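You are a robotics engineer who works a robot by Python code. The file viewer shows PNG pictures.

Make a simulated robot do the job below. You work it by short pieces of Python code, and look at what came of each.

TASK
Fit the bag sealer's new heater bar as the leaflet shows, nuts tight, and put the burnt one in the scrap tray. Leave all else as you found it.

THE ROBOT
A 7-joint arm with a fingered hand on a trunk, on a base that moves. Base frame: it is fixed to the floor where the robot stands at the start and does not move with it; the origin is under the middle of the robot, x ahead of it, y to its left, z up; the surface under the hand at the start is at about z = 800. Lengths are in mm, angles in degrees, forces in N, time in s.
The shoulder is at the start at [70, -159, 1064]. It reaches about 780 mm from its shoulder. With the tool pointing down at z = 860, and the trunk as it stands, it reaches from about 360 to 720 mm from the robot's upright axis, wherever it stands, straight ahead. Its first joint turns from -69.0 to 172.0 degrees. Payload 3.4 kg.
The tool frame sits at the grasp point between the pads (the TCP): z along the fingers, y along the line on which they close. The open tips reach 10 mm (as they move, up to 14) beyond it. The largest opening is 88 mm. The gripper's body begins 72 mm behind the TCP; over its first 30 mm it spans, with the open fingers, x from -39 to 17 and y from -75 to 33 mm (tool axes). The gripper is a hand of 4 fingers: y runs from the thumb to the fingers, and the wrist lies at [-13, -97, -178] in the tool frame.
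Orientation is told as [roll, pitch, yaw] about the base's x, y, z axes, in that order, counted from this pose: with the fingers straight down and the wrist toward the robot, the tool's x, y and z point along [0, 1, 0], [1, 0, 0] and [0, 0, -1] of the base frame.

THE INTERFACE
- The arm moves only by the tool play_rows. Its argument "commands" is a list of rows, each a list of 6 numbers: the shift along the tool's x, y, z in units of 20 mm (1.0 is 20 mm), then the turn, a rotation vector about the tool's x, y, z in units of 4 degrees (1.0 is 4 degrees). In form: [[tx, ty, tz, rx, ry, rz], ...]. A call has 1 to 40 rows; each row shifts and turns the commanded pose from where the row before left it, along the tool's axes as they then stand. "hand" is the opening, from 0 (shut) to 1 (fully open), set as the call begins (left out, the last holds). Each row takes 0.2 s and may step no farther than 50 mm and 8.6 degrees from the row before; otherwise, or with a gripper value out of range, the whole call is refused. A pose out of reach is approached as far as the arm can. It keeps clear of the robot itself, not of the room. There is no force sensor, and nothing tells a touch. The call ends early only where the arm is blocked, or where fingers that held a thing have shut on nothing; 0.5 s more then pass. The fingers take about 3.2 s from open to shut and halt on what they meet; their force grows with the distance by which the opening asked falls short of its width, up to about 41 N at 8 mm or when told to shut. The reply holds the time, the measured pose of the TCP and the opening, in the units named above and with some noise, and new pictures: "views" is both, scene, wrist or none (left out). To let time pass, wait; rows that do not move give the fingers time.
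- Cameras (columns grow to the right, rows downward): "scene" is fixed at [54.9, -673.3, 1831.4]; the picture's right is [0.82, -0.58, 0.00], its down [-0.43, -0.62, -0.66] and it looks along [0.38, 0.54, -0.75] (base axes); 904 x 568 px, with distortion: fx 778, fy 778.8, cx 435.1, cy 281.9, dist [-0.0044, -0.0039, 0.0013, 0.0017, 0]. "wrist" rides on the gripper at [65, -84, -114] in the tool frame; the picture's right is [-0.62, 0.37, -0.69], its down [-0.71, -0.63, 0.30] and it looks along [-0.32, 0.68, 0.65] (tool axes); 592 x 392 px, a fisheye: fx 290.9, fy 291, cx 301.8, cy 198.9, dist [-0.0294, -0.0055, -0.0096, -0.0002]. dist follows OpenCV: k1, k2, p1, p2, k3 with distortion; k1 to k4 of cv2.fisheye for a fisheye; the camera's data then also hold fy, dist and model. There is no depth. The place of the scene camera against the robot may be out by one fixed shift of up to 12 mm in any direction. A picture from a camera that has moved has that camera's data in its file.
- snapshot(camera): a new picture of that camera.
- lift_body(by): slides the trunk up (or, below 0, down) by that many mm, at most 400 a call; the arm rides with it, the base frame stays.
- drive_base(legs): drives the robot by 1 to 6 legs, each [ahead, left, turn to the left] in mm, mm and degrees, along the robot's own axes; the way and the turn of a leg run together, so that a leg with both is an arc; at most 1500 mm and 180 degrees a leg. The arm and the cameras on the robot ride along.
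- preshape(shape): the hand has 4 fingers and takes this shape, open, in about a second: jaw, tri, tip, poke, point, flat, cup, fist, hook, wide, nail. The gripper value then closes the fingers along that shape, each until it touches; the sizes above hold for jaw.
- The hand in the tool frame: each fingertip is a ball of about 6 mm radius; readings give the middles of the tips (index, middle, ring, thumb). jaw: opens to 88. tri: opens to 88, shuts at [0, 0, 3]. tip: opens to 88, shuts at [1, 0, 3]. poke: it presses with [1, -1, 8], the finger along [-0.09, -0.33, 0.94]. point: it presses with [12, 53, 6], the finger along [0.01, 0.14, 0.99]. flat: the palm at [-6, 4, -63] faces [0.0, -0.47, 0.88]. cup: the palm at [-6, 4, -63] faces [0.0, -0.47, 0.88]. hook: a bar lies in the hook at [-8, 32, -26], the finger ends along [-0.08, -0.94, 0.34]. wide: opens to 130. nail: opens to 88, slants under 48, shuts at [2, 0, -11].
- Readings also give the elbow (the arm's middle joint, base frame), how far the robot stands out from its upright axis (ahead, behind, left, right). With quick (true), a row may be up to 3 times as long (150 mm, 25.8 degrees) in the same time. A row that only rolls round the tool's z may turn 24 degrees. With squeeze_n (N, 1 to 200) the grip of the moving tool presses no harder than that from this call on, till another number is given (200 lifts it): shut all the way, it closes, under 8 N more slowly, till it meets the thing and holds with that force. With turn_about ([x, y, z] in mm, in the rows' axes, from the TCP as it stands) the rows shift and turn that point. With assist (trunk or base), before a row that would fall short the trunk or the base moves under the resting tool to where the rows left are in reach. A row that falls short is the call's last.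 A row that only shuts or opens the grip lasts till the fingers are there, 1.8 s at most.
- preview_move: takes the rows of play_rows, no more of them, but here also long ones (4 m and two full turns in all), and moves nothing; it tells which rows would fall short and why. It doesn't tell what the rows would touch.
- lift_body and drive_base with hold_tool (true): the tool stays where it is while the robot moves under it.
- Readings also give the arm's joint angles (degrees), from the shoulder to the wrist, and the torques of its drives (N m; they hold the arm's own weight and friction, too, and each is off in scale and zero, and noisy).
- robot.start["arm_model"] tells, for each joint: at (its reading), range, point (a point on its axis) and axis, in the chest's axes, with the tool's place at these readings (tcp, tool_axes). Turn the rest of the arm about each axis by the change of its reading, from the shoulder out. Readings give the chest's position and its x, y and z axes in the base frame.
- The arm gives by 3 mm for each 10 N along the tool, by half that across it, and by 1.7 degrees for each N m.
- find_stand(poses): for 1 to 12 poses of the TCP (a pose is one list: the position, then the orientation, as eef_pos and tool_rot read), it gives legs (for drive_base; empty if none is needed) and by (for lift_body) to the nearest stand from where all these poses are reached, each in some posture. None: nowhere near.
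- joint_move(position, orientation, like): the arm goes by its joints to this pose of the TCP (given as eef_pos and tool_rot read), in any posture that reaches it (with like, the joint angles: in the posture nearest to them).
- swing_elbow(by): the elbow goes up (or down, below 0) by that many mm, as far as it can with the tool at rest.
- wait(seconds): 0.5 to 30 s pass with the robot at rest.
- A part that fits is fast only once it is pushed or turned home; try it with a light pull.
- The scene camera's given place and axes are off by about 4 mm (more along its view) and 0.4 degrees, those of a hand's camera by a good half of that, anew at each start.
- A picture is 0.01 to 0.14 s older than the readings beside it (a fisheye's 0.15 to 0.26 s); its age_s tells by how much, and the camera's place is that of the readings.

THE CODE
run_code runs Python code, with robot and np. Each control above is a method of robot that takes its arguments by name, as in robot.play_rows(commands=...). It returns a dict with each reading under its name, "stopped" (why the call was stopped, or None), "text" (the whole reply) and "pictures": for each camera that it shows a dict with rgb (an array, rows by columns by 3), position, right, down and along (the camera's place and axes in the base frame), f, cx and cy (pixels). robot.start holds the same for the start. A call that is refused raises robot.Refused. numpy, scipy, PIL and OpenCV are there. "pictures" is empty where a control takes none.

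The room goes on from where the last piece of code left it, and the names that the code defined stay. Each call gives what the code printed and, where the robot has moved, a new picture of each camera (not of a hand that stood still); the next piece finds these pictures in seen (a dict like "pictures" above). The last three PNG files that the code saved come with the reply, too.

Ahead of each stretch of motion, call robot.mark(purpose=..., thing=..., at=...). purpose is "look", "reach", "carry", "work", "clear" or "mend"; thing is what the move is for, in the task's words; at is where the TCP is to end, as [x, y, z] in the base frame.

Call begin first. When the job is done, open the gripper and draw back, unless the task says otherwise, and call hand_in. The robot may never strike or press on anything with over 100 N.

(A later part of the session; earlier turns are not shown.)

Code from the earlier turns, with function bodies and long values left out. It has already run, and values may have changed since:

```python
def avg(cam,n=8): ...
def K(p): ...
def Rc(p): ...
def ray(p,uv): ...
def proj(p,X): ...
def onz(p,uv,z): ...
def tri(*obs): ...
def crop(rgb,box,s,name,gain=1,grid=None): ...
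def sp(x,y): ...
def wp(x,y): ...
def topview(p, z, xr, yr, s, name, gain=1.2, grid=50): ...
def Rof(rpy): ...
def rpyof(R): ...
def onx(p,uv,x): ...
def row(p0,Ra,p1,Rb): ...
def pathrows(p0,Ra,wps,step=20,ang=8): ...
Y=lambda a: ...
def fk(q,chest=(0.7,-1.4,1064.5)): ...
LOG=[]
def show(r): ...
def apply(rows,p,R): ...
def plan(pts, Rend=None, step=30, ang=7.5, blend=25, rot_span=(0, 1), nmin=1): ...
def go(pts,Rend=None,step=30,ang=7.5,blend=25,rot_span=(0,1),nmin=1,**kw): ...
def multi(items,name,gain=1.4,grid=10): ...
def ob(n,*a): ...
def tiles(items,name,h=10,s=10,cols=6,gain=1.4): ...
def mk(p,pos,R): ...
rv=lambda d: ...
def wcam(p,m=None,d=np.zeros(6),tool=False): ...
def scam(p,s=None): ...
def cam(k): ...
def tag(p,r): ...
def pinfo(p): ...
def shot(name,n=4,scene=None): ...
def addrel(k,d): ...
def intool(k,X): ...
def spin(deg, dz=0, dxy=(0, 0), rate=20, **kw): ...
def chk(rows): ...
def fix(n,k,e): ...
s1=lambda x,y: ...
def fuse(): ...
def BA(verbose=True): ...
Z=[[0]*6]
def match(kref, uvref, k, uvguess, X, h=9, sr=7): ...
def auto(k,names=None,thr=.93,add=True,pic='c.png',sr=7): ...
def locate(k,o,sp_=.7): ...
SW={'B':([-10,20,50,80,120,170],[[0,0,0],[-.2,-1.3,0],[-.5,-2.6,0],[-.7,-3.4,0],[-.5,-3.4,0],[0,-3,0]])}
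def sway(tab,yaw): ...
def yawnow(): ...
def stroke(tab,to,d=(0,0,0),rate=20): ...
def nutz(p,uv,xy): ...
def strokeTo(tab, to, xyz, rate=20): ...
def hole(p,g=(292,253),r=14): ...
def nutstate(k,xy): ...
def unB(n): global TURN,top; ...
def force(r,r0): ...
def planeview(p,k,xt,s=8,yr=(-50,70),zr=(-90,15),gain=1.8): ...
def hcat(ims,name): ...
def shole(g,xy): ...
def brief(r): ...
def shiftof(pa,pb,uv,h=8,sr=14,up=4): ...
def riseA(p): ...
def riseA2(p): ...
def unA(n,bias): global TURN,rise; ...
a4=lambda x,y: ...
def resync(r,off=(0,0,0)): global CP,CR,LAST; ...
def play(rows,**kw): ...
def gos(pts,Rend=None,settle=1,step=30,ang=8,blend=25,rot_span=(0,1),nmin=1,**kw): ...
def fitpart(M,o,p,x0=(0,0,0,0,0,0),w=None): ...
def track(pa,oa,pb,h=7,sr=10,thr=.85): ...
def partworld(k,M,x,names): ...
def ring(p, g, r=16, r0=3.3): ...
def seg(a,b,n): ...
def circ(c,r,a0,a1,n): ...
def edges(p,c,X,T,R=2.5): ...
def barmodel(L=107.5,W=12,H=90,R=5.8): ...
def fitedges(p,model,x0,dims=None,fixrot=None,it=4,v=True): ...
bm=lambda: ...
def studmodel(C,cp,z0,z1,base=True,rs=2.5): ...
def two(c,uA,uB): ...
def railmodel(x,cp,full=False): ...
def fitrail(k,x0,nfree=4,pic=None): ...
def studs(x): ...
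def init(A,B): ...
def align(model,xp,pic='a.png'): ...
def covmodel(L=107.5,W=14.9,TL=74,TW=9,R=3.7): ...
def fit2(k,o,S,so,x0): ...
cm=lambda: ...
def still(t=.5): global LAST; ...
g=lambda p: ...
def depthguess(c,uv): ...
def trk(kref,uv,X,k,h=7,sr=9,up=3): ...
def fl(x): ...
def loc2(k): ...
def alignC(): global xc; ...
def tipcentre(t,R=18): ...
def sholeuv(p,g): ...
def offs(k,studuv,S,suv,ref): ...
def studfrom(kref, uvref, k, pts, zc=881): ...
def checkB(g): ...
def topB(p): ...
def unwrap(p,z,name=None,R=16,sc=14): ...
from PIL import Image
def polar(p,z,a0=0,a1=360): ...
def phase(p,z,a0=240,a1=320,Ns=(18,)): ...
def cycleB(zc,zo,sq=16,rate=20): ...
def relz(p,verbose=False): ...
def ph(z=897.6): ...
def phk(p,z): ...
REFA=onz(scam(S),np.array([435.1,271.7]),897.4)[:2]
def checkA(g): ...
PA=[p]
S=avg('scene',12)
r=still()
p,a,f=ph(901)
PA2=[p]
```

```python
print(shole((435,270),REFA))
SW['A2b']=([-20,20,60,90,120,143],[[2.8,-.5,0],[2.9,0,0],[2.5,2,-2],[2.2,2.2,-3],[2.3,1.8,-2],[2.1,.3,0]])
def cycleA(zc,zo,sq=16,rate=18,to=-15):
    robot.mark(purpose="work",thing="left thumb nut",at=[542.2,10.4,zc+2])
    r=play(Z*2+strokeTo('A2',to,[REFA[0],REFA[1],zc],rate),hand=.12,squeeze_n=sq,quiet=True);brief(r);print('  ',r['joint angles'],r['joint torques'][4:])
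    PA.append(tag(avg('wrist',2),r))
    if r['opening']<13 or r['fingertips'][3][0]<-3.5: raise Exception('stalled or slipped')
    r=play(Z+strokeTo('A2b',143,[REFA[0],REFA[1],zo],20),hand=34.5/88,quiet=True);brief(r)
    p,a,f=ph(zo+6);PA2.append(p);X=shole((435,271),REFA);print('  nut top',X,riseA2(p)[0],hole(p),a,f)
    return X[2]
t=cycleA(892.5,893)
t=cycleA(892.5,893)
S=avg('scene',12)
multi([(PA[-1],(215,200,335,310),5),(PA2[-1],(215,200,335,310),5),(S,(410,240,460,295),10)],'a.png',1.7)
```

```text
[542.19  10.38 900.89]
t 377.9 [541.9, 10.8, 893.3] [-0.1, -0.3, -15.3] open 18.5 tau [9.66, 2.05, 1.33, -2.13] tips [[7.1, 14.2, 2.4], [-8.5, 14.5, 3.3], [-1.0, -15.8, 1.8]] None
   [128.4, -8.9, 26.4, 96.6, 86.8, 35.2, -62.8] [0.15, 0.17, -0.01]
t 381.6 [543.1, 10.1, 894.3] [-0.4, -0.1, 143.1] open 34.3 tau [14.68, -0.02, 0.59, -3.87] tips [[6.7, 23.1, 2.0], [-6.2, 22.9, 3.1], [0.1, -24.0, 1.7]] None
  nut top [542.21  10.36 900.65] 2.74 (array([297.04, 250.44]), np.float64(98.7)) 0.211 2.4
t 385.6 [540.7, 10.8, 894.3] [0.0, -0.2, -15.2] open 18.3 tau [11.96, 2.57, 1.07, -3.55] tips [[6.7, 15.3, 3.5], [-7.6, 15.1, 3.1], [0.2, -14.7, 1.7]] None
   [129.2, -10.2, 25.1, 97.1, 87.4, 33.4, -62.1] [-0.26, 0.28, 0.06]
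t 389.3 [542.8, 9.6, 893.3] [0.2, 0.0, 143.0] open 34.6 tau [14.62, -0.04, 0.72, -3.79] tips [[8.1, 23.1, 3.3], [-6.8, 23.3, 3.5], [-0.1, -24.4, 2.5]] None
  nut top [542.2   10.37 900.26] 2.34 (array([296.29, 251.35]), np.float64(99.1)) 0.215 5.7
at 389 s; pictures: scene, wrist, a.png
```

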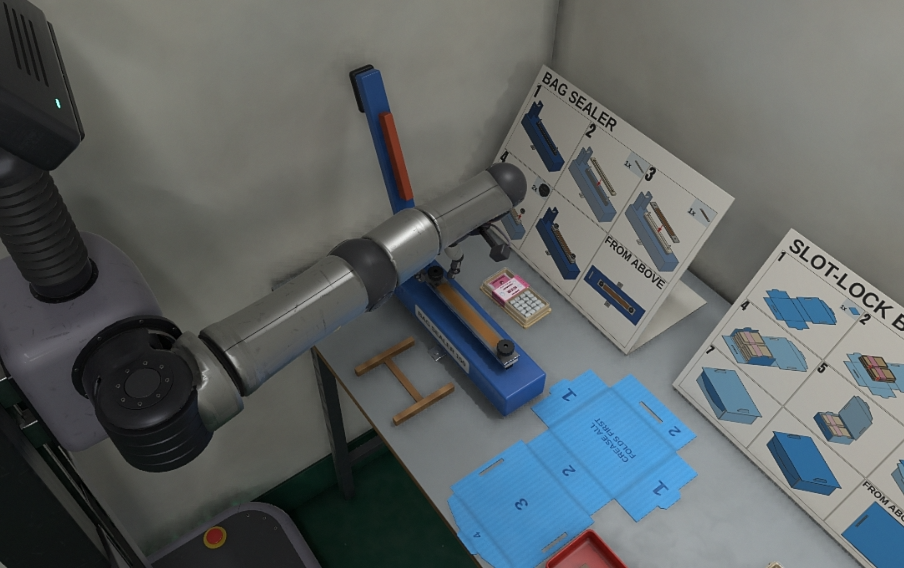

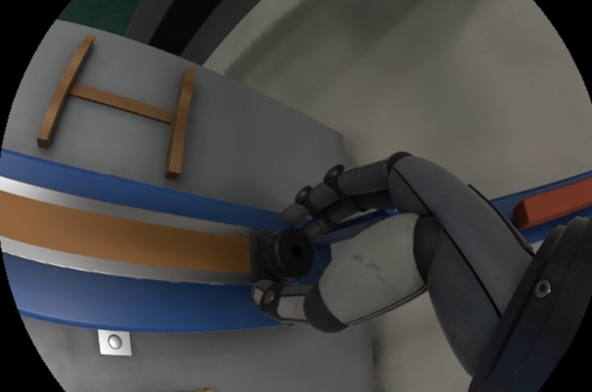

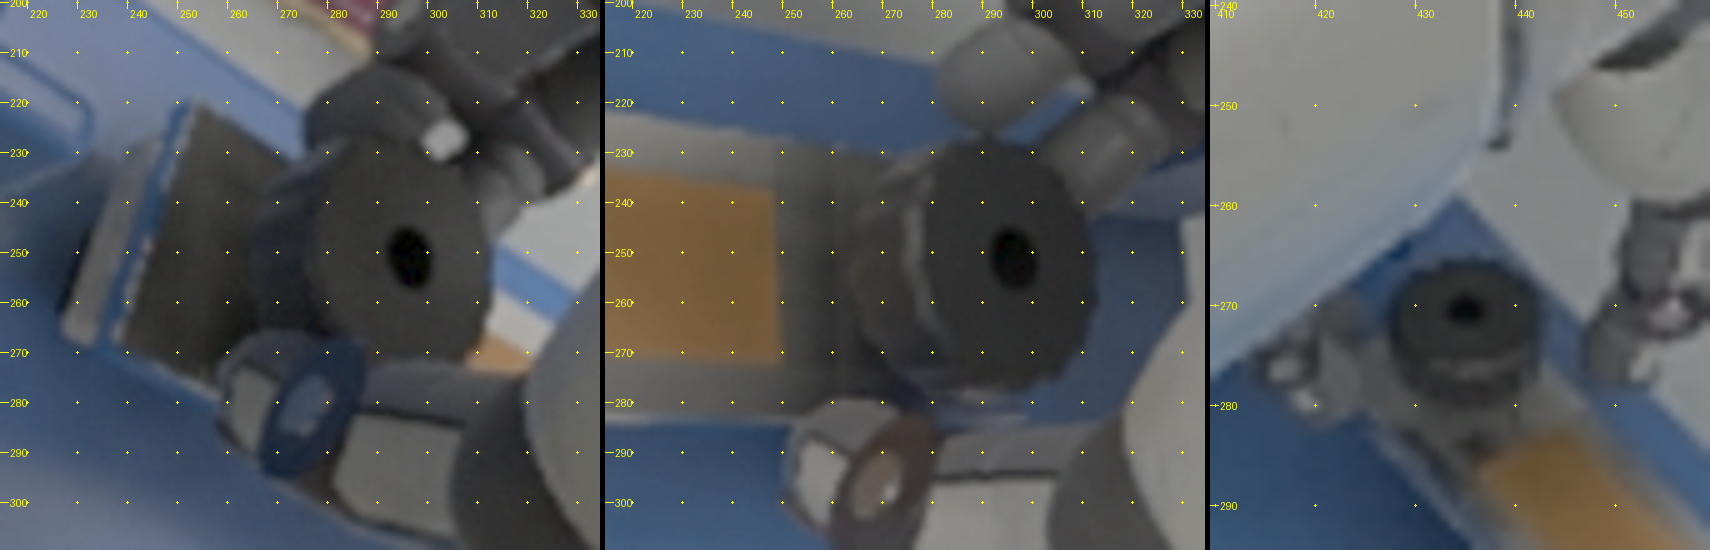

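```python
for i in range(4): t=cycleA(892.5,893)
S=avg('scene',12)
multi([(PA[-1],(215,200,335,310),5),(PA2[-1],(215,200,335,310),5),(S,(410,240,460,295),10)],'a.png',1.7)
```

```text
t 392.8 [541.7, 12.1, 893.5] [0.2, 0.2, -15.0] open 19.8 tau [11.88, 2.57, 1.29, -3.41] tips [[7.4, 15.0, 3.7], [-7.8, 14.8, 3.4], [-1.4, -15.8, 2.1]] None
   [128.9, -9.9, 25.3, 96.9, 87.3, 33.4, -62.4] [-0.11, 0.2, 0.0]
t 396.5 [541.6, 10.6, 893.3] [0.2, 0.0, 143.1] open 35.1 tau [14.4, -0.29, 0.51, -3.9] tips [[8.8, 22.4, 3.2], [-7.7, 23.0, 3.5], [-0.3, -23.6, 2.0]] None
  nut top [542.24  10.34 899.53] 1.84 (array([295.46, 251.11]), np.float64(102.6)) 0.268 10.8
t 400.3 [541.4, 10.7, 892.9] [0.0, 0.2, -15.2] open 20.4 tau [12.59, 3.49, 1.26, -3.87] tips [[8.2, 15.4, 2.0], [-6.6, 14.8, 2.5], [-0.2, -15.7, 1.9]] None
   [129.3, -10.7, 24.7, 96.8, 88.5, 32.8, -62.7] [-0.28, 0.29, 0.0]
t 403.9 [541.7, 10.6, 893.0] [0.0, -0.1, 143.1] open 34.8 tau [14.69, -0.27, 0.97, -3.81] tips [[7.6, 23.0, 3.8], [-7.3, 23.1, 2.7], [-0.1, -24.4, 1.6]] None
  nut top [542.24  10.34 899.09] 1.54 (array([294.44, 252.12]), np.float64(100.2)) 0.328 -3.9
t 407.8 [542.4, 10.7, 893.0] [-0.1, 0.2, -14.9] open 15.8 tau [11.09, 2.1, 1.89, -2.67] tips [[8.0, 12.5, 2.1], [-7.9, 13.8, 3.4], [-0.1, -16.4, 2.7]] None
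   [129.7, -11.5, 23.9, 96.7, 89.6, 31.8, -63.3] [0.06, 0.0, 0.04]
t 411.5 [543.5, 10.7, 893.8] [-0.2, 0.0, 143.1] open 33.4 tau [14.46, -0.33, 0.72, -3.69] tips [[7.4, 22.5, 4.7], [-6.4, 23.4, 2.8], [0.1, -23.9, 2.6]] None
  nut top [542.31  10.29 898.99] 0.92 (array([293.33, 249.87]), np.float64(96.4)) 0.267 2.5
t 415.6 [540.8, 8.6, 893.8] [-0.3, 0.0, -15.2] open 16.6 tau [10.72, 1.73, 2.24, -3.06] tips [[8.4, 15.0, 3.4], [-7.8, 13.8, 3.4], [1.7, -15.9, 1.5]] None
   [129.7, -11.1, 24.2, 96.9, 89.4, 32.5, -63.3] [-0.01, -0.27, 0.01]
t 419.3 [541.8, 9.9, 894.6] [-0.2, 0.0, 143.0] open 34.8 tau [14.63, -0.14, 0.7, -3.63] tips [[7.6, 22.9, 4.2], [-8.5, 23.7, 3.4], [-0.1, -24.0, 2.5]] None
  nut top [542.26  10.33 898.82] 0.5 (array([293.84, 253.12]), np.float64(100.7)) 0.307 0.3
at 419 s; pictures: scene, wrist, a.png
```

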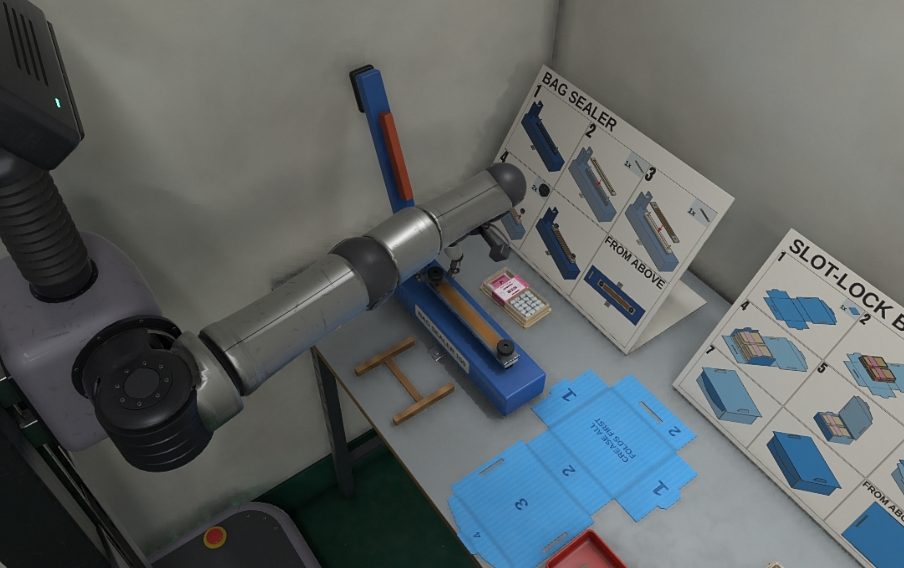

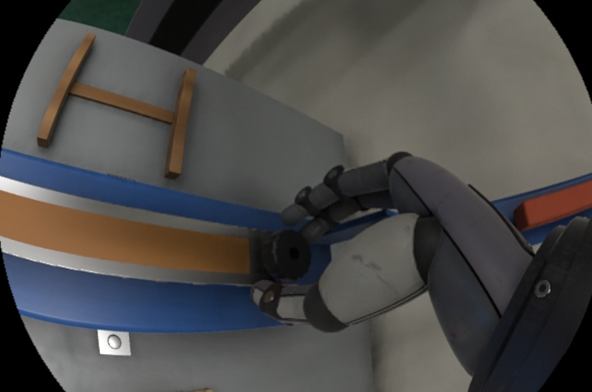

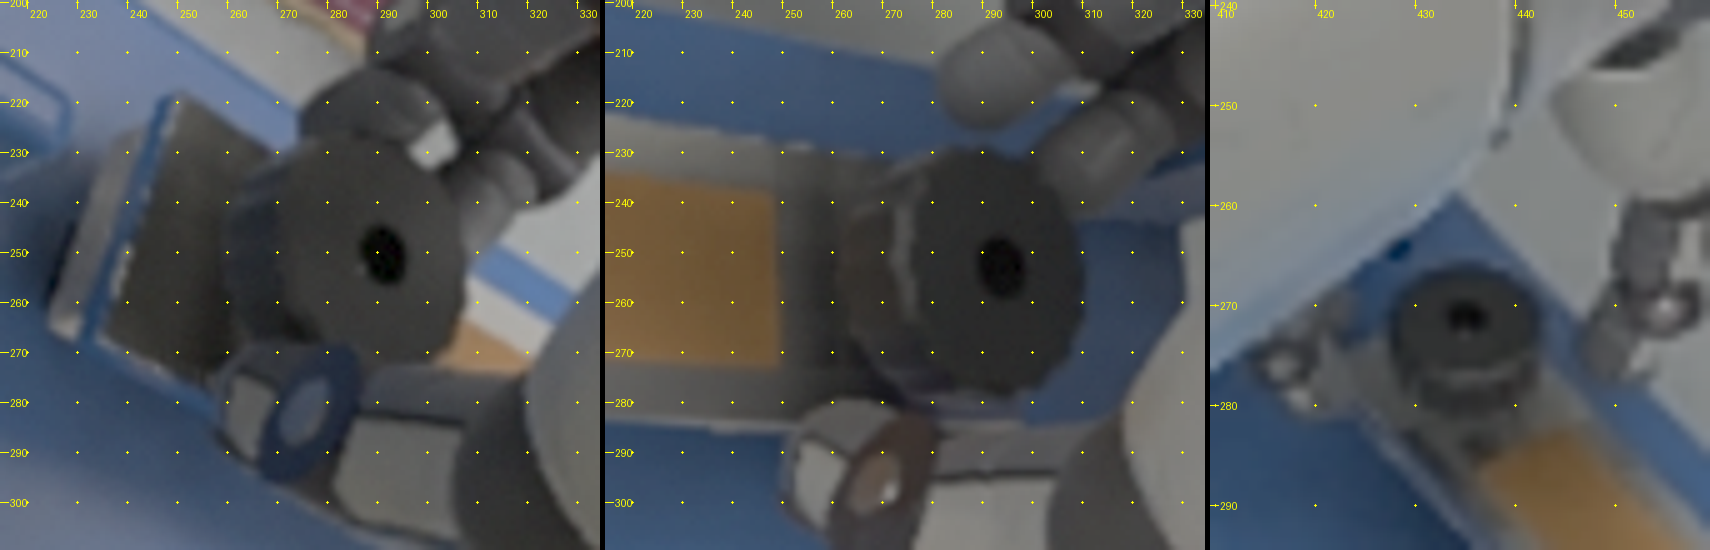

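```python
for i in range(2): t=cycleA(892.2,892.5)
S=avg('scene',12)
multi([(PA[-1],(215,200,335,310),5),(PA2[-1],(215,200,335,310),5),(S,(410,240,460,295),10)],'a.png',1.7)
```

```text
t 423.3 [542.3, 9.7, 891.7] [-0.3, 0.0, -15.0] open 19.2 tau [10.34, 2.21, 1.65, -2.47] tips [[6.8, 14.8, 3.2], [-7.5, 14.0, 3.4], [0.0, -16.3, 1.6]] None
   [129.1, -10.7, 24.8, 96.7, 88.2, 33.3, -62.9] [-0.03, -0.21, -0.09]
t 427.0 [541.1, 11.0, 893.6] [-0.2, -0.2, 143.1] open 35.7 tau [14.59, -0.3, 0.49, -3.76] tips [[7.5, 22.7, 3.2], [-7.6, 23.2, 2.5], [-1.3, -24.0, 2.1]] None
  nut top [542.39  10.24 898.28] 0.48 (array([292.66, 251.88]), np.float64(101.5)) 0.23 -2.3
t 430.6 [541.0, 10.1, 891.4] [0.1, -0.2, -15.0] open 18.6 tau [12.36, 2.27, 1.61, -4.11] tips [[8.1, 15.6, 2.8], [-7.8, 13.5, 2.3], [-0.2, -16.1, 2.7]] None
   [128.9, -10.5, 24.8, 96.9, 87.1, 33.1, -61.8] [-0.35, 0.0, 0.04]
t 434.4 [541.9, 10.1, 893.1] [0.0, -0.1, 142.9] open 35.4 tau [14.75, -0.11, 0.71, -3.93] tips [[7.7, 24.0, 3.4], [-7.2, 23.0, 3.2], [-0.4, -24.2, 1.9]] None
  nut top [542.2   10.37 897.9 ] -0.25 (array([293.08, 251.93]), np.float64(100.2)) 0.27 -1.2
at 434 s; pictures: scene, wrist, a.png
```

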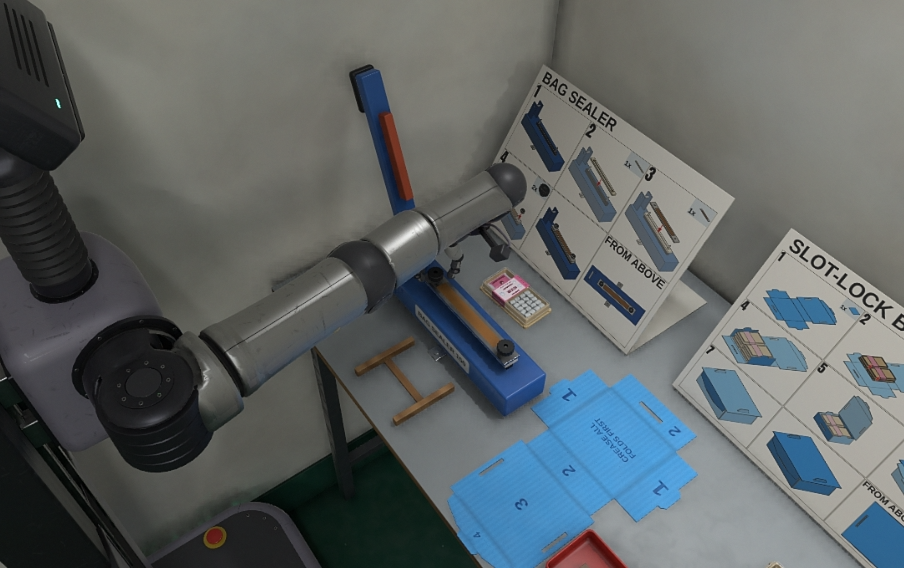

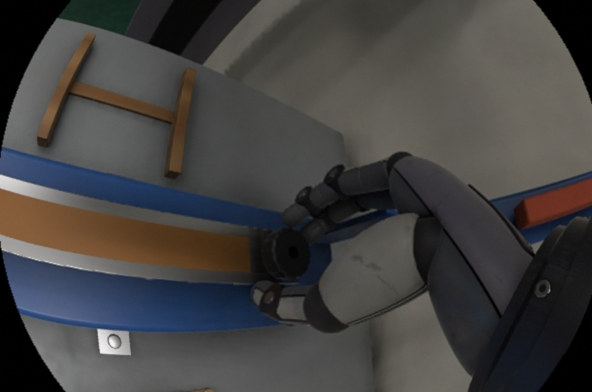

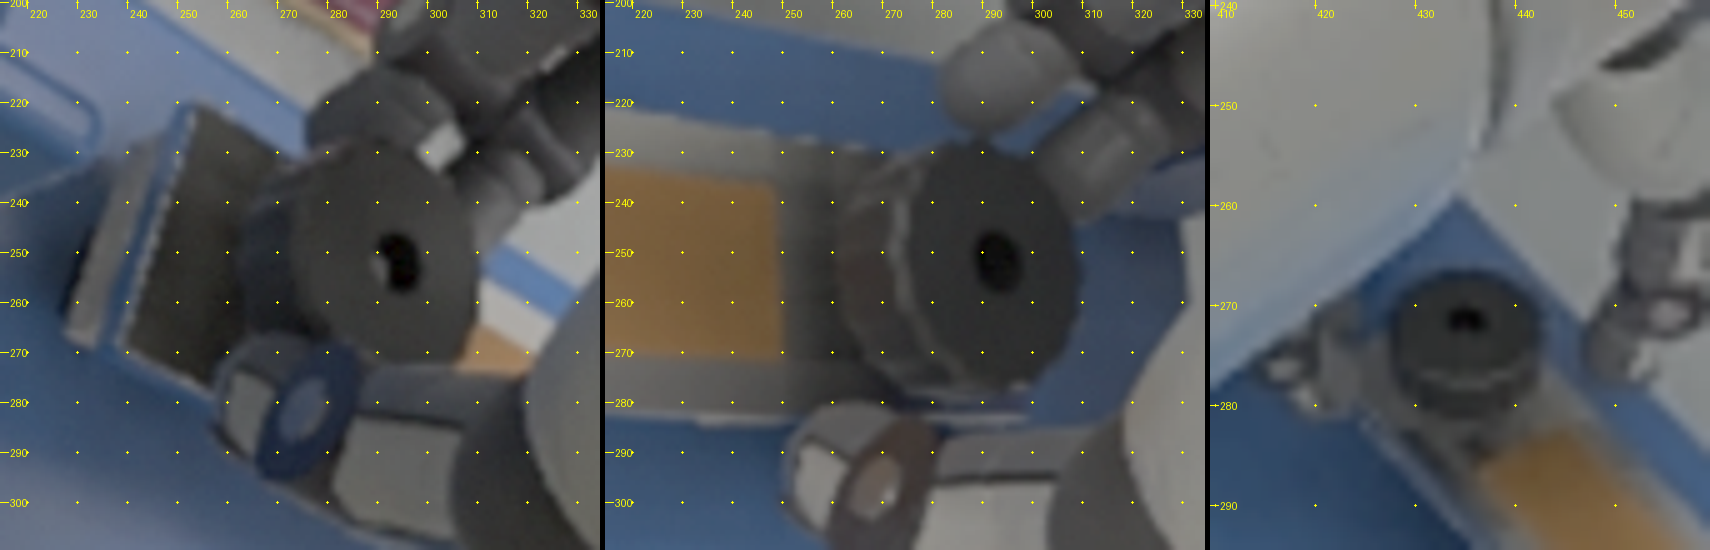

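```python
def feel(tos,zc=892.2,sq=16):
    robot.mark(purpose="work",thing="left thumb nut",at=[542.2,10.4,893.5])
    for i,to in enumerate(tos):
        r=play((Z*2 if i==0 else [])+strokeTo('A2',to,[REFA[0],REFA[1],zc],15),hand=.12,squeeze_n=sq,quiet=True);brief(r)
        p,a,f=ph(897.5);print('   ',r['joint torques'][4:],a,f,hole(p));PA.append(p)
        t=r['fingertips'];tw=(t[0][0]+t[1][0])/2-t[3][0];print('    twist',round(tw,1))
        if tw>2.8 or r['opening']<13: return True
    return False
st=feel([103,63,23,-15]);print(st)
multi([(q,(235,200,335,310),4) for q in PA[-4:]],'a.png',1.8)
```

```text
t 436.5 [542.9, 9.9, 892.4] [0.4, -0.1, 103.0] open 19.3 tau [15.13, 1.12, 2.28, -3.41] tips [[8.0, 15.2, 2.9], [-6.8, 14.9, 2.7], [-0.7, -15.7, 1.7]] None
    [0.61, 0.02, 0.01] 0.288 9.9 (array([294.33, 252.18]), np.float64(97.8))
    twist 1.3
t 438.5 [542.4, 10.2, 892.4] [0.1, 0.3, 63.0] open 19.3 tau [13.76, -0.27, 3.23, -2.86] tips [[7.0, 15.3, 3.7], [-7.1, 14.3, 2.8], [-0.1, -16.0, 2.4]] None
    [0.4, -0.11, 0.1] 0.554 11.2 (array([294.48, 252.16]), np.float64(88.7))
    twist 0.1
t 439.9 [542.0, 9.8, 892.2] [0.1, 0.2, 22.9] open 17.2 tau [13.42, 1.0, 2.29, -4.14] tips [[8.4, 14.4, 2.7], [-7.7, 14.1, 2.8], [-1.8, -15.9, 1.9]] None
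    [-0.01, -0.1, 0.11] 0.408 -0.7 (array([294.53, 253.3 ]), np.float64(94.7))
    twist 2.2
t 441.1 [542.0, 10.2, 892.0] [0.0, -0.1, -15.0] open 17.4 tau [12.02, 2.26, 1.81, -4.32] tips [[8.4, 14.4, 2.7], [-8.4, 15.3, 2.5], [-1.8, -15.9, 1.9]] None
    [-0.26, -0.11, 0.13] 0.209 6.8 (array([294.98, 253.62]), np.float64(91.9))
    twist 1.8
False
at 441 s; pictures: scene, wrist, a.png
```

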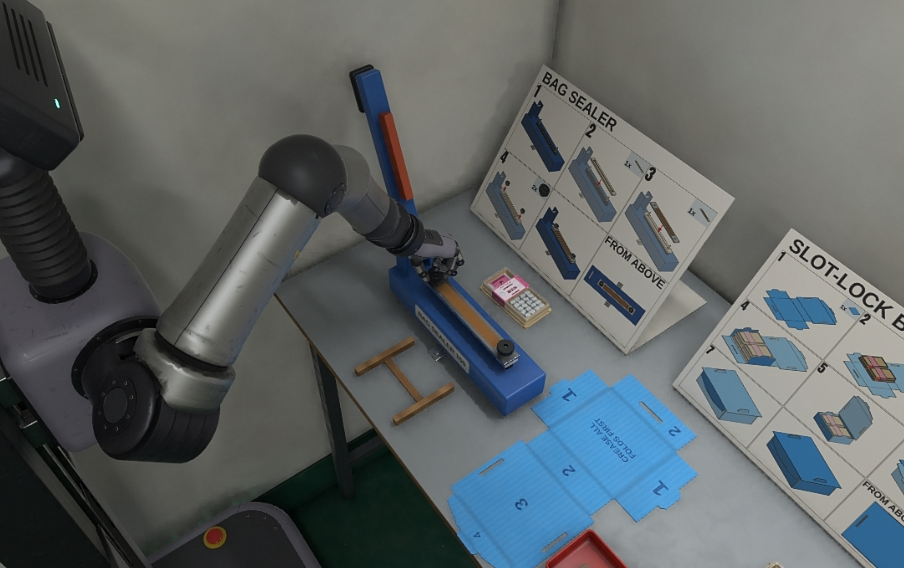

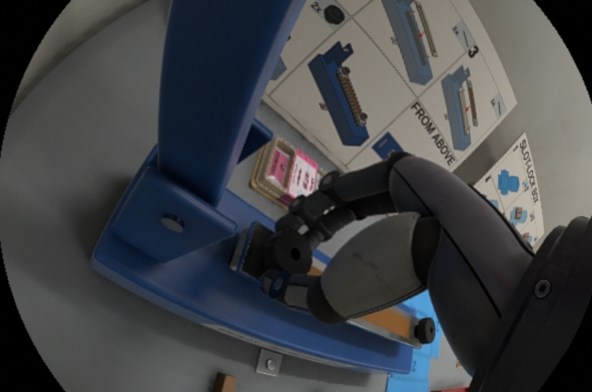

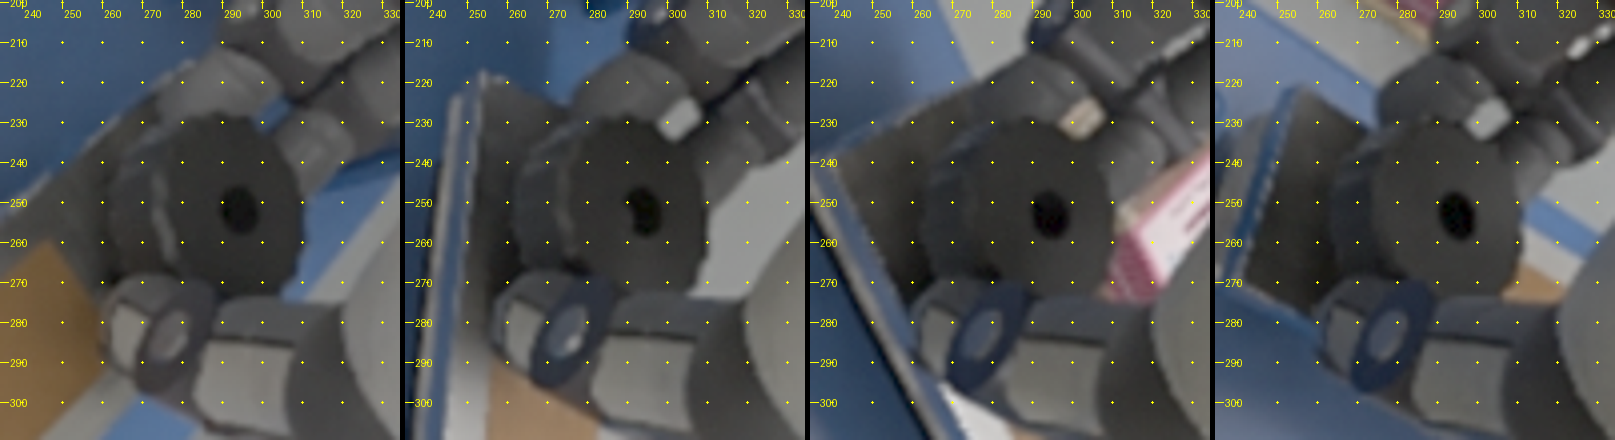

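```python
robot.mark(purpose="work",thing="left thumb nut",at=[542.2,10.4,893.5])
r=play(Z+strokeTo('A2b',143,[REFA[0],REFA[1],892.5],20),hand=34.5/88,quiet=True);brief(r)
p,a,f=ph(897.5);PA2.append(p);print('  nut top',shole((435,271),REFA),riseA2(p)[0],hole(p),a,f)
st=feel([123,103,83,63,43,23],zc=892.4,sq=28);print(st)
multi([(q,(235,200,335,310),4) for q in PA[-4:]],'a.png',1.8)
```

```text
t 444.8 [542.6, 10.2, 891.9] [0.1, -0.1, 143.0] open 34.3 tau [14.46, -0.47, 0.81, -3.85] tips [[6.9, 23.5, 3.0], [-7.5, 23.2, 3.3], [0.9, -24.3, 2.2]] None
  nut top [542.2   10.37 897.6 ] -0.06 (array([291.99, 251.69]), np.float64(100.2)) 0.269 5.4
t 446.7 [543.2, 10.8, 893.0] [0.0, 0.1, 123.0] open 16.0 tau [15.37, 0.64, 2.24, -2.84] tips [[7.6, 15.3, 3.1], [-6.3, 13.6, 1.4], [-3.3, -14.8, 2.0]] None
    [0.73, -1.14, 0.14] 0.219 -10.4 (array([292.  , 250.16]), np.float64(102.4))
    twist 3.9
True
at 447 s; pictures: scene, wrist, a.png
```

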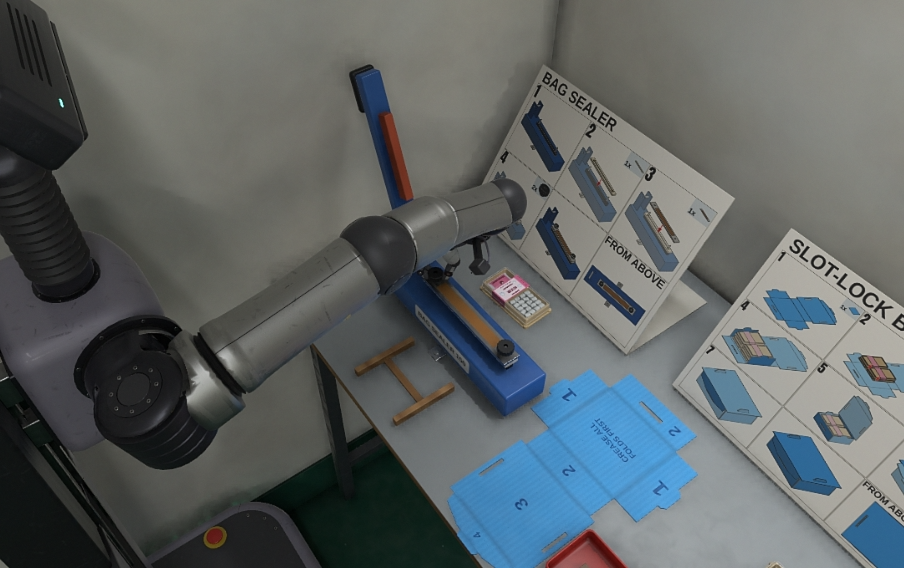

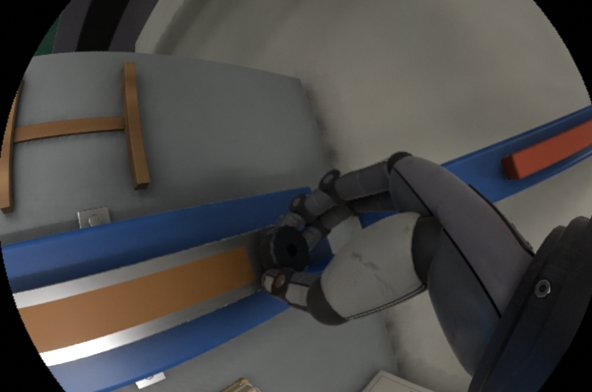

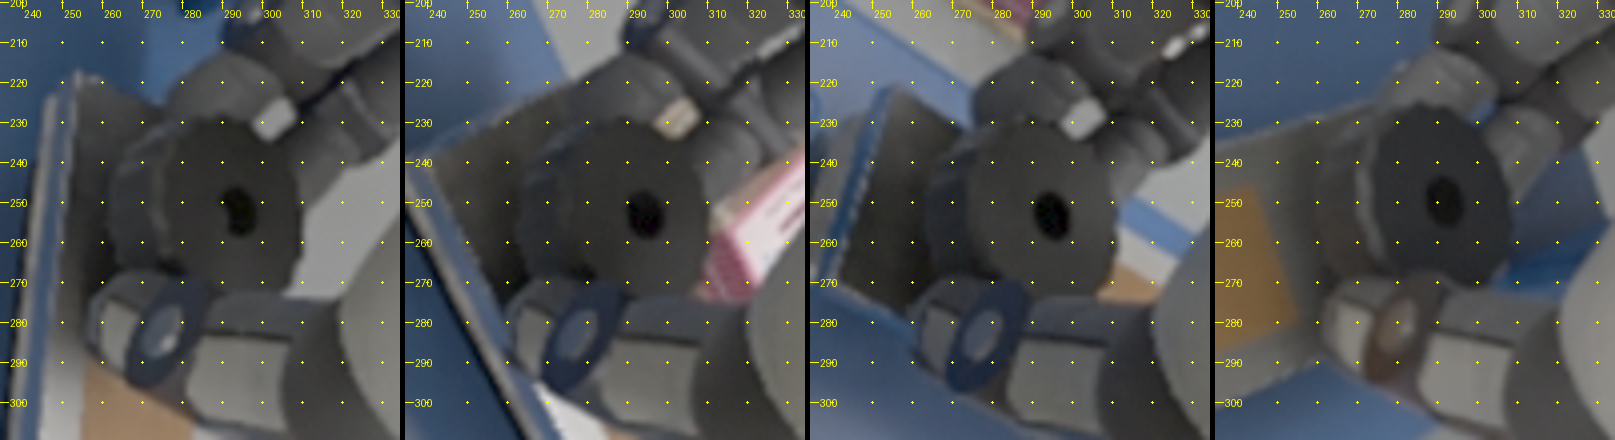

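```python
f0=-10.4
robot.mark(purpose="work",thing="left thumb nut",at=[542.2,10.4,893.5])
for to in (109,95,81,67,53):
    r=play(strokeTo('A2',to,[REFA[0],REFA[1],892.4],7),quiet=True);brief(r)
    p,a,f=ph(897.4);PA.append(p);t=r['fingertips'];tw=(t[0][0]+t[1][0])/2-t[3][0];d=(f0-f+4)%22.5-4;f0=f
    print('   ',r['joint torques'][4:],a,f,'turned',round(d,1),'twist',round(tw,1),hole(p))
    if d<5 or tw>7 or r['opening']<13: break
multi([(q,(235,200,335,310),4) for q in PA[-4:]],'a.png',1.8)
```

```text
t 448.6 [545.7, 10.6, 891.0] [-0.2, -0.2, 108.9] open 16.2 tau [13.6, -0.13, 2.54, -0.84] tips [[4.9, 15.9, 3.1], [-8.9, 11.0, 2.1], [3.4, -15.0, 2.6]] None
    [0.62, -1.62, 0.3] 0.239 0.0 turned 12.1 twist -5.4 (array([291.71, 248.24]), np.float64(89.2))
t 449.7 [544.1, 9.8, 892.2] [-0.1, 0.0, 94.9] open 15.9 tau [13.88, -0.07, 3.33, -1.68] tips [[6.6, 15.2, 3.1], [-8.8, 12.5, 2.6], [-0.9, -14.7, 2.1]] None
    [0.88, -0.75, 0.18] 0.299 -2.8 turned 2.8 twist -0.2 (array([293.07, 250.02]), np.float64(99.4))
at 450 s; pictures: scene, wrist, a.png
```

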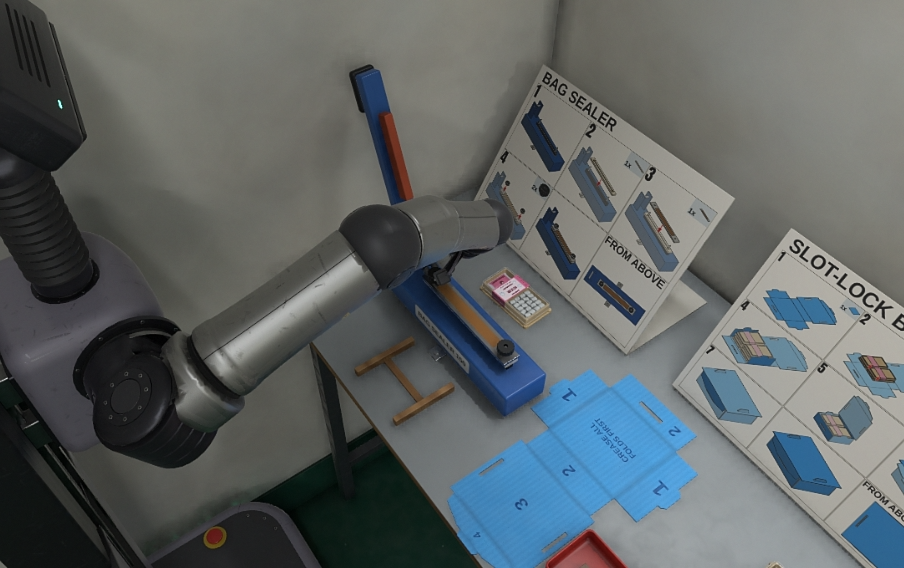

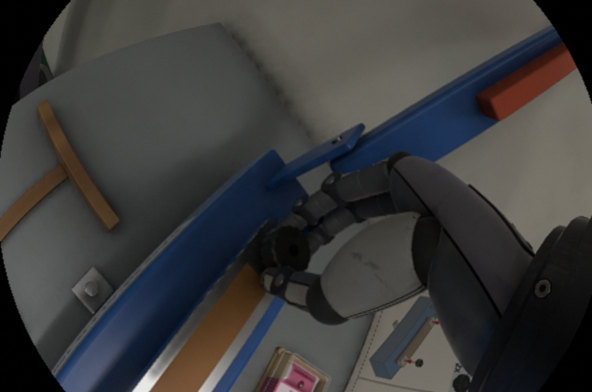

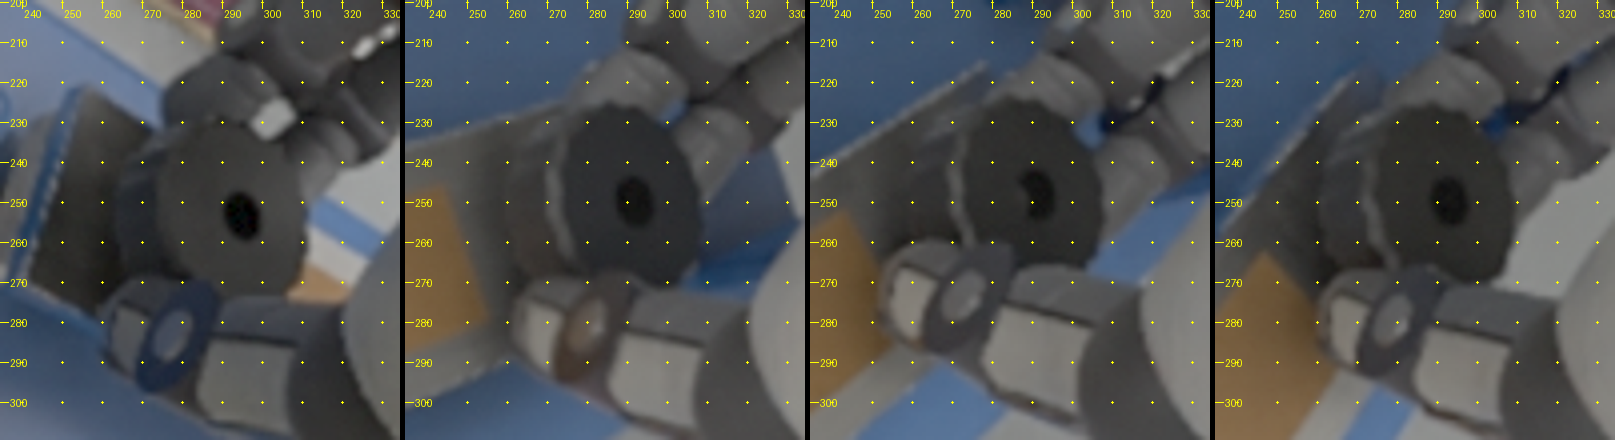

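```python
robot.mark(purpose="work",thing="left thumb nut",at=[542.2,10.4,893.5])
for to in (81,68,55,42):
    r=play(strokeTo('A2',to,[REFA[0],REFA[1],892.4],7),quiet=True);brief(r)
    p,a,f=ph(897.4);PA.append(p);t=r['fingertips'];tw=(t[0][0]+t[1][0])/2-t[3][0];d=(f0-f+4)%22.5-4;f0=f
    print('   ',r['joint torques'][4:],a,f,'turned',round(d,1),'twist',round(tw,1),hole(p))
    if (d<3 and tw>3.5) or tw>7 or r['opening']<13: break
multi([(q,(235,200,335,310),4) for q in PA[-4:]],'a.png',1.8)
ims=[unwrap(q,897.4) for q in PA[-4:]]
Image.fromarray(np.clip(np.hstack(ims).astype(float)*2.8,0,255).astype(np.uint8)).save('b.png')
```

```text
t 450.6 [543.6, 9.5, 892.3] [0.0, 0.0, 81.0] open 15.9 tau [14.72, 0.42, 3.66, -2.9] tips [[7.3, 15.1, 3.1], [-8.8, 12.5, 2.6], [-1.7, -14.7, 2.2]] None
    [0.87, -0.31, 0.17] 0.328 9.9 turned 9.8 twist 0.9 (array([293.72, 250.49]), np.float64(87.7))
t 451.6 [543.6, 9.4, 892.2] [0.2, 0.0, 67.9] open 15.4 tau [13.65, -0.04, 3.73, -2.09] tips [[7.3, 15.1, 3.1], [-6.6, 13.4, 3.3], [-3.5, -14.8, 1.6]] None
    [0.66, -0.65, 0.22] 0.317 1.1 turned 8.8 twist 3.9 (array([294.87, 251.1 ]), np.float64(85.3))
t 452.4 [543.5, 9.9, 891.8] [0.2, 0.0, 54.8] open 15.5 tau [12.83, -0.6, 3.86, -1.54] tips [[7.3, 15.1, 3.1], [-6.6, 13.4, 3.3], [-2.5, -14.6, 2.2]] None
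    [0.57, -0.76, 0.26] 0.278 -9.6 turned 10.7 twist 2.9 (array([293.75, 249.71]), np.float64(86.3))
t 453.4 [542.0, 8.2, 891.6] [0.2, 0.0, 41.9] open 16.3 tau [13.89, -0.01, 4.2, -3.42] tips [[7.3, 15.1, 3.1], [-8.4, 12.8, 2.2], [-2.5, -14.6, 2.2]] None
    [0.44, -0.41, 0.31] 0.242 1.3 turned 11.6 twist 1.9 (array([292.39, 249.82]), np.float64(103.6))
at 453 s; pictures: scene, wrist, a.png, b.png
```

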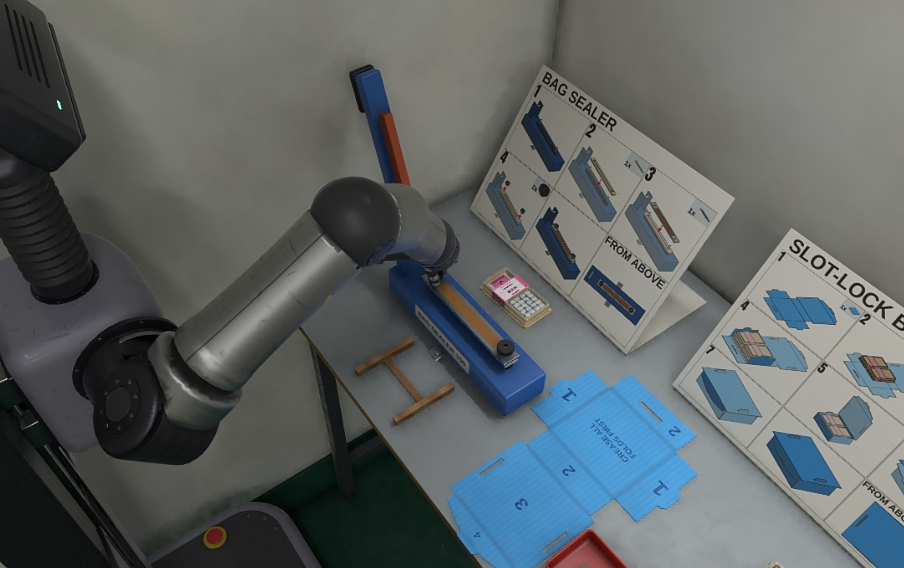

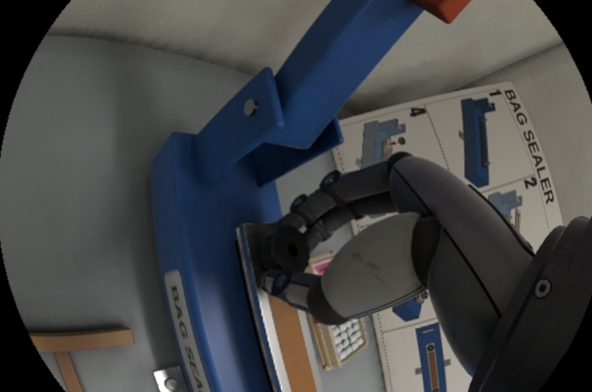

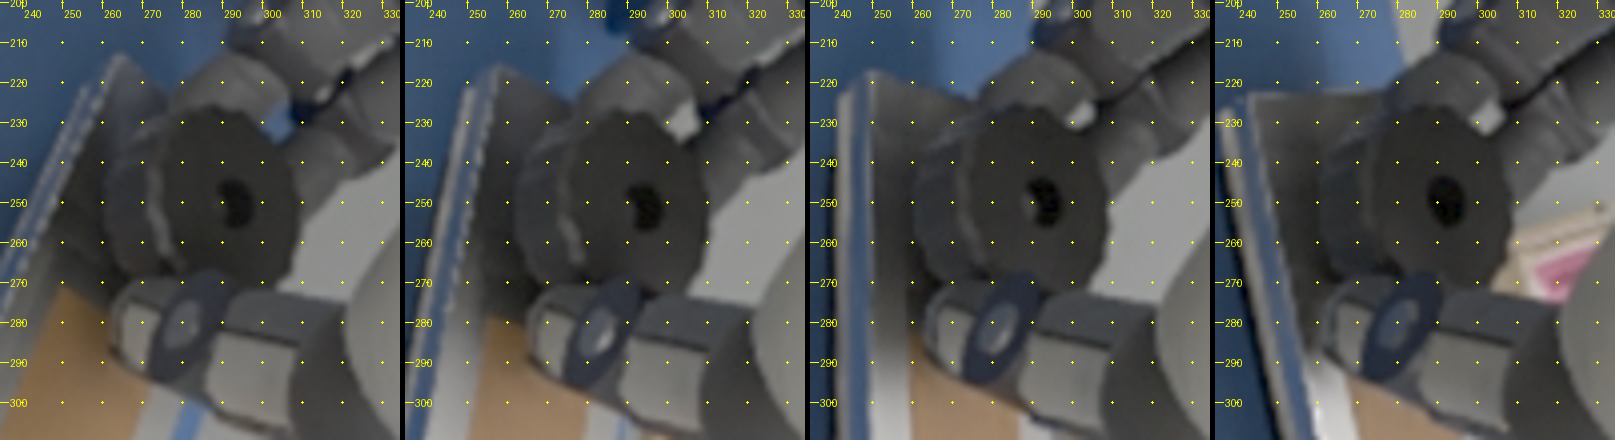

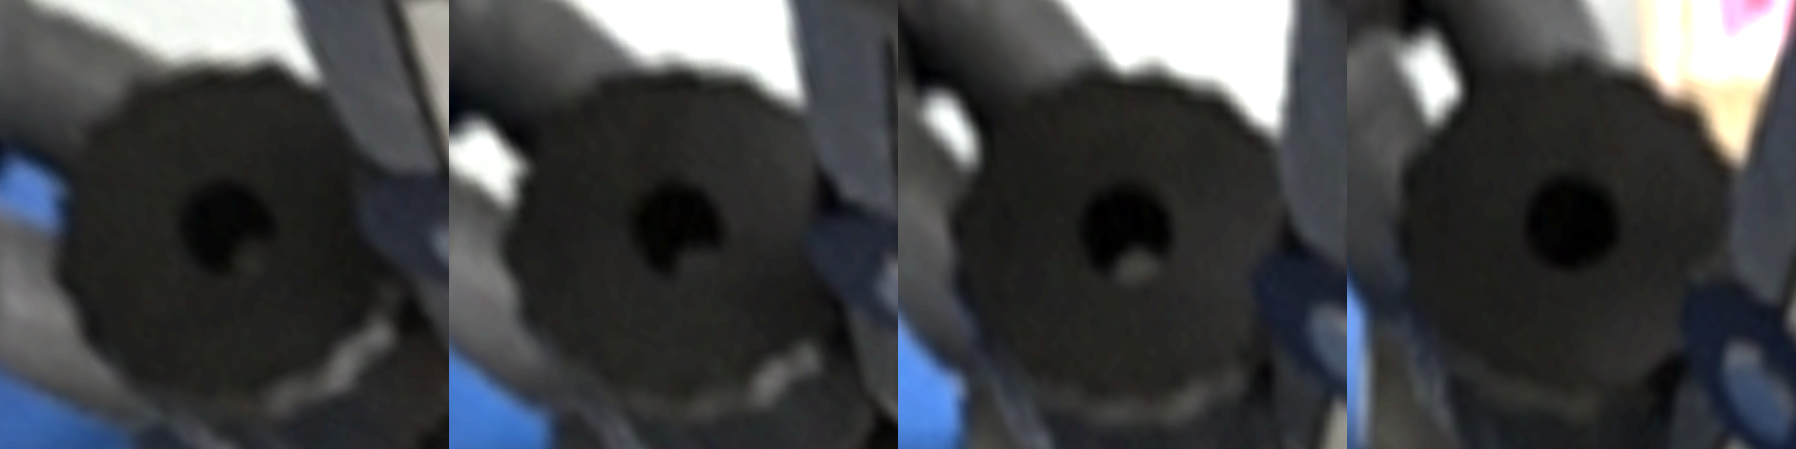

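```python
robot.mark(purpose="work",thing="left thumb nut",at=[542.2,10.4,893.5])
for to in (28,14,0,-14):
    r=play(strokeTo('A2',to,[REFA[0],REFA[1],892.4],7),quiet=True);brief(r)
    p,a,f=ph(897.4);PA.append(p);t=r['fingertips'];tw=(t[0][0]+t[1][0])/2-t[3][0];d=(f0-f+4)%22.5-4;f0=f
    print('   ',r['joint torques'][4:],a,f,'turned',round(d,1),'twist',round(tw,1),hole(p))
    if (d<3 and tw>3.5) or tw>7 or r['opening']<13: break
multi([(q,(235,200,335,310),4) for q in PA[-4:]],'a.png',1.8)
ims=[unwrap(q,897.4) for q in PA[-4:]]
Image.fromarray(np.clip(np.hstack(ims).astype(float)*2.8,0,255).astype(np.uint8)).save('b.png')
```

```text
t 454.5 [541.1, 10.2, 891.0] [-0.2, 0.1, 28.3] open 16.5 tau [13.86, 1.13, 3.16, -3.71] tips [[5.6, 15.1, 3.6], [-8.6, 14.0, 2.5], [1.7, -15.0, 1.2]] None
    [0.19, -0.23, 0.27] 0.593 5.7 turned 18.1 twist -3.2 (array([294.27, 251.23]), np.float64(94.9))
t 455.3 [540.5, 11.0, 892.3] [0.1, 0.0, 14.5] open 16.6 tau [12.34, 2.74, 2.03, -3.86] tips [[6.8, 15.5, 2.8], [-8.2, 15.2, 2.8], [-1.6, -15.5, 2.3]] None
    [-0.02, 0.32, 0.23] 0.345 3.3 turned 2.4 twist 0.9 (array([296.53, 252.52]), np.float64(91.8))
t 456.3 [541.5, 12.2, 890.6] [0.0, 0.0, 0.3] open 16.1 tau [13.52, 2.9, -0.03, -4.54] tips [[7.0, 13.2, 2.2], [-8.9, 14.5, 2.8], [-4.8, -14.7, 0.3]] None
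    [0.03, 0.58, 0.18] 0.395 1.5 turned 1.8 twist 3.8 (array([298.24, 254.64]), np.float64(89.1))
at 456 s; pictures: scene, wrist, a.png, b.png
```

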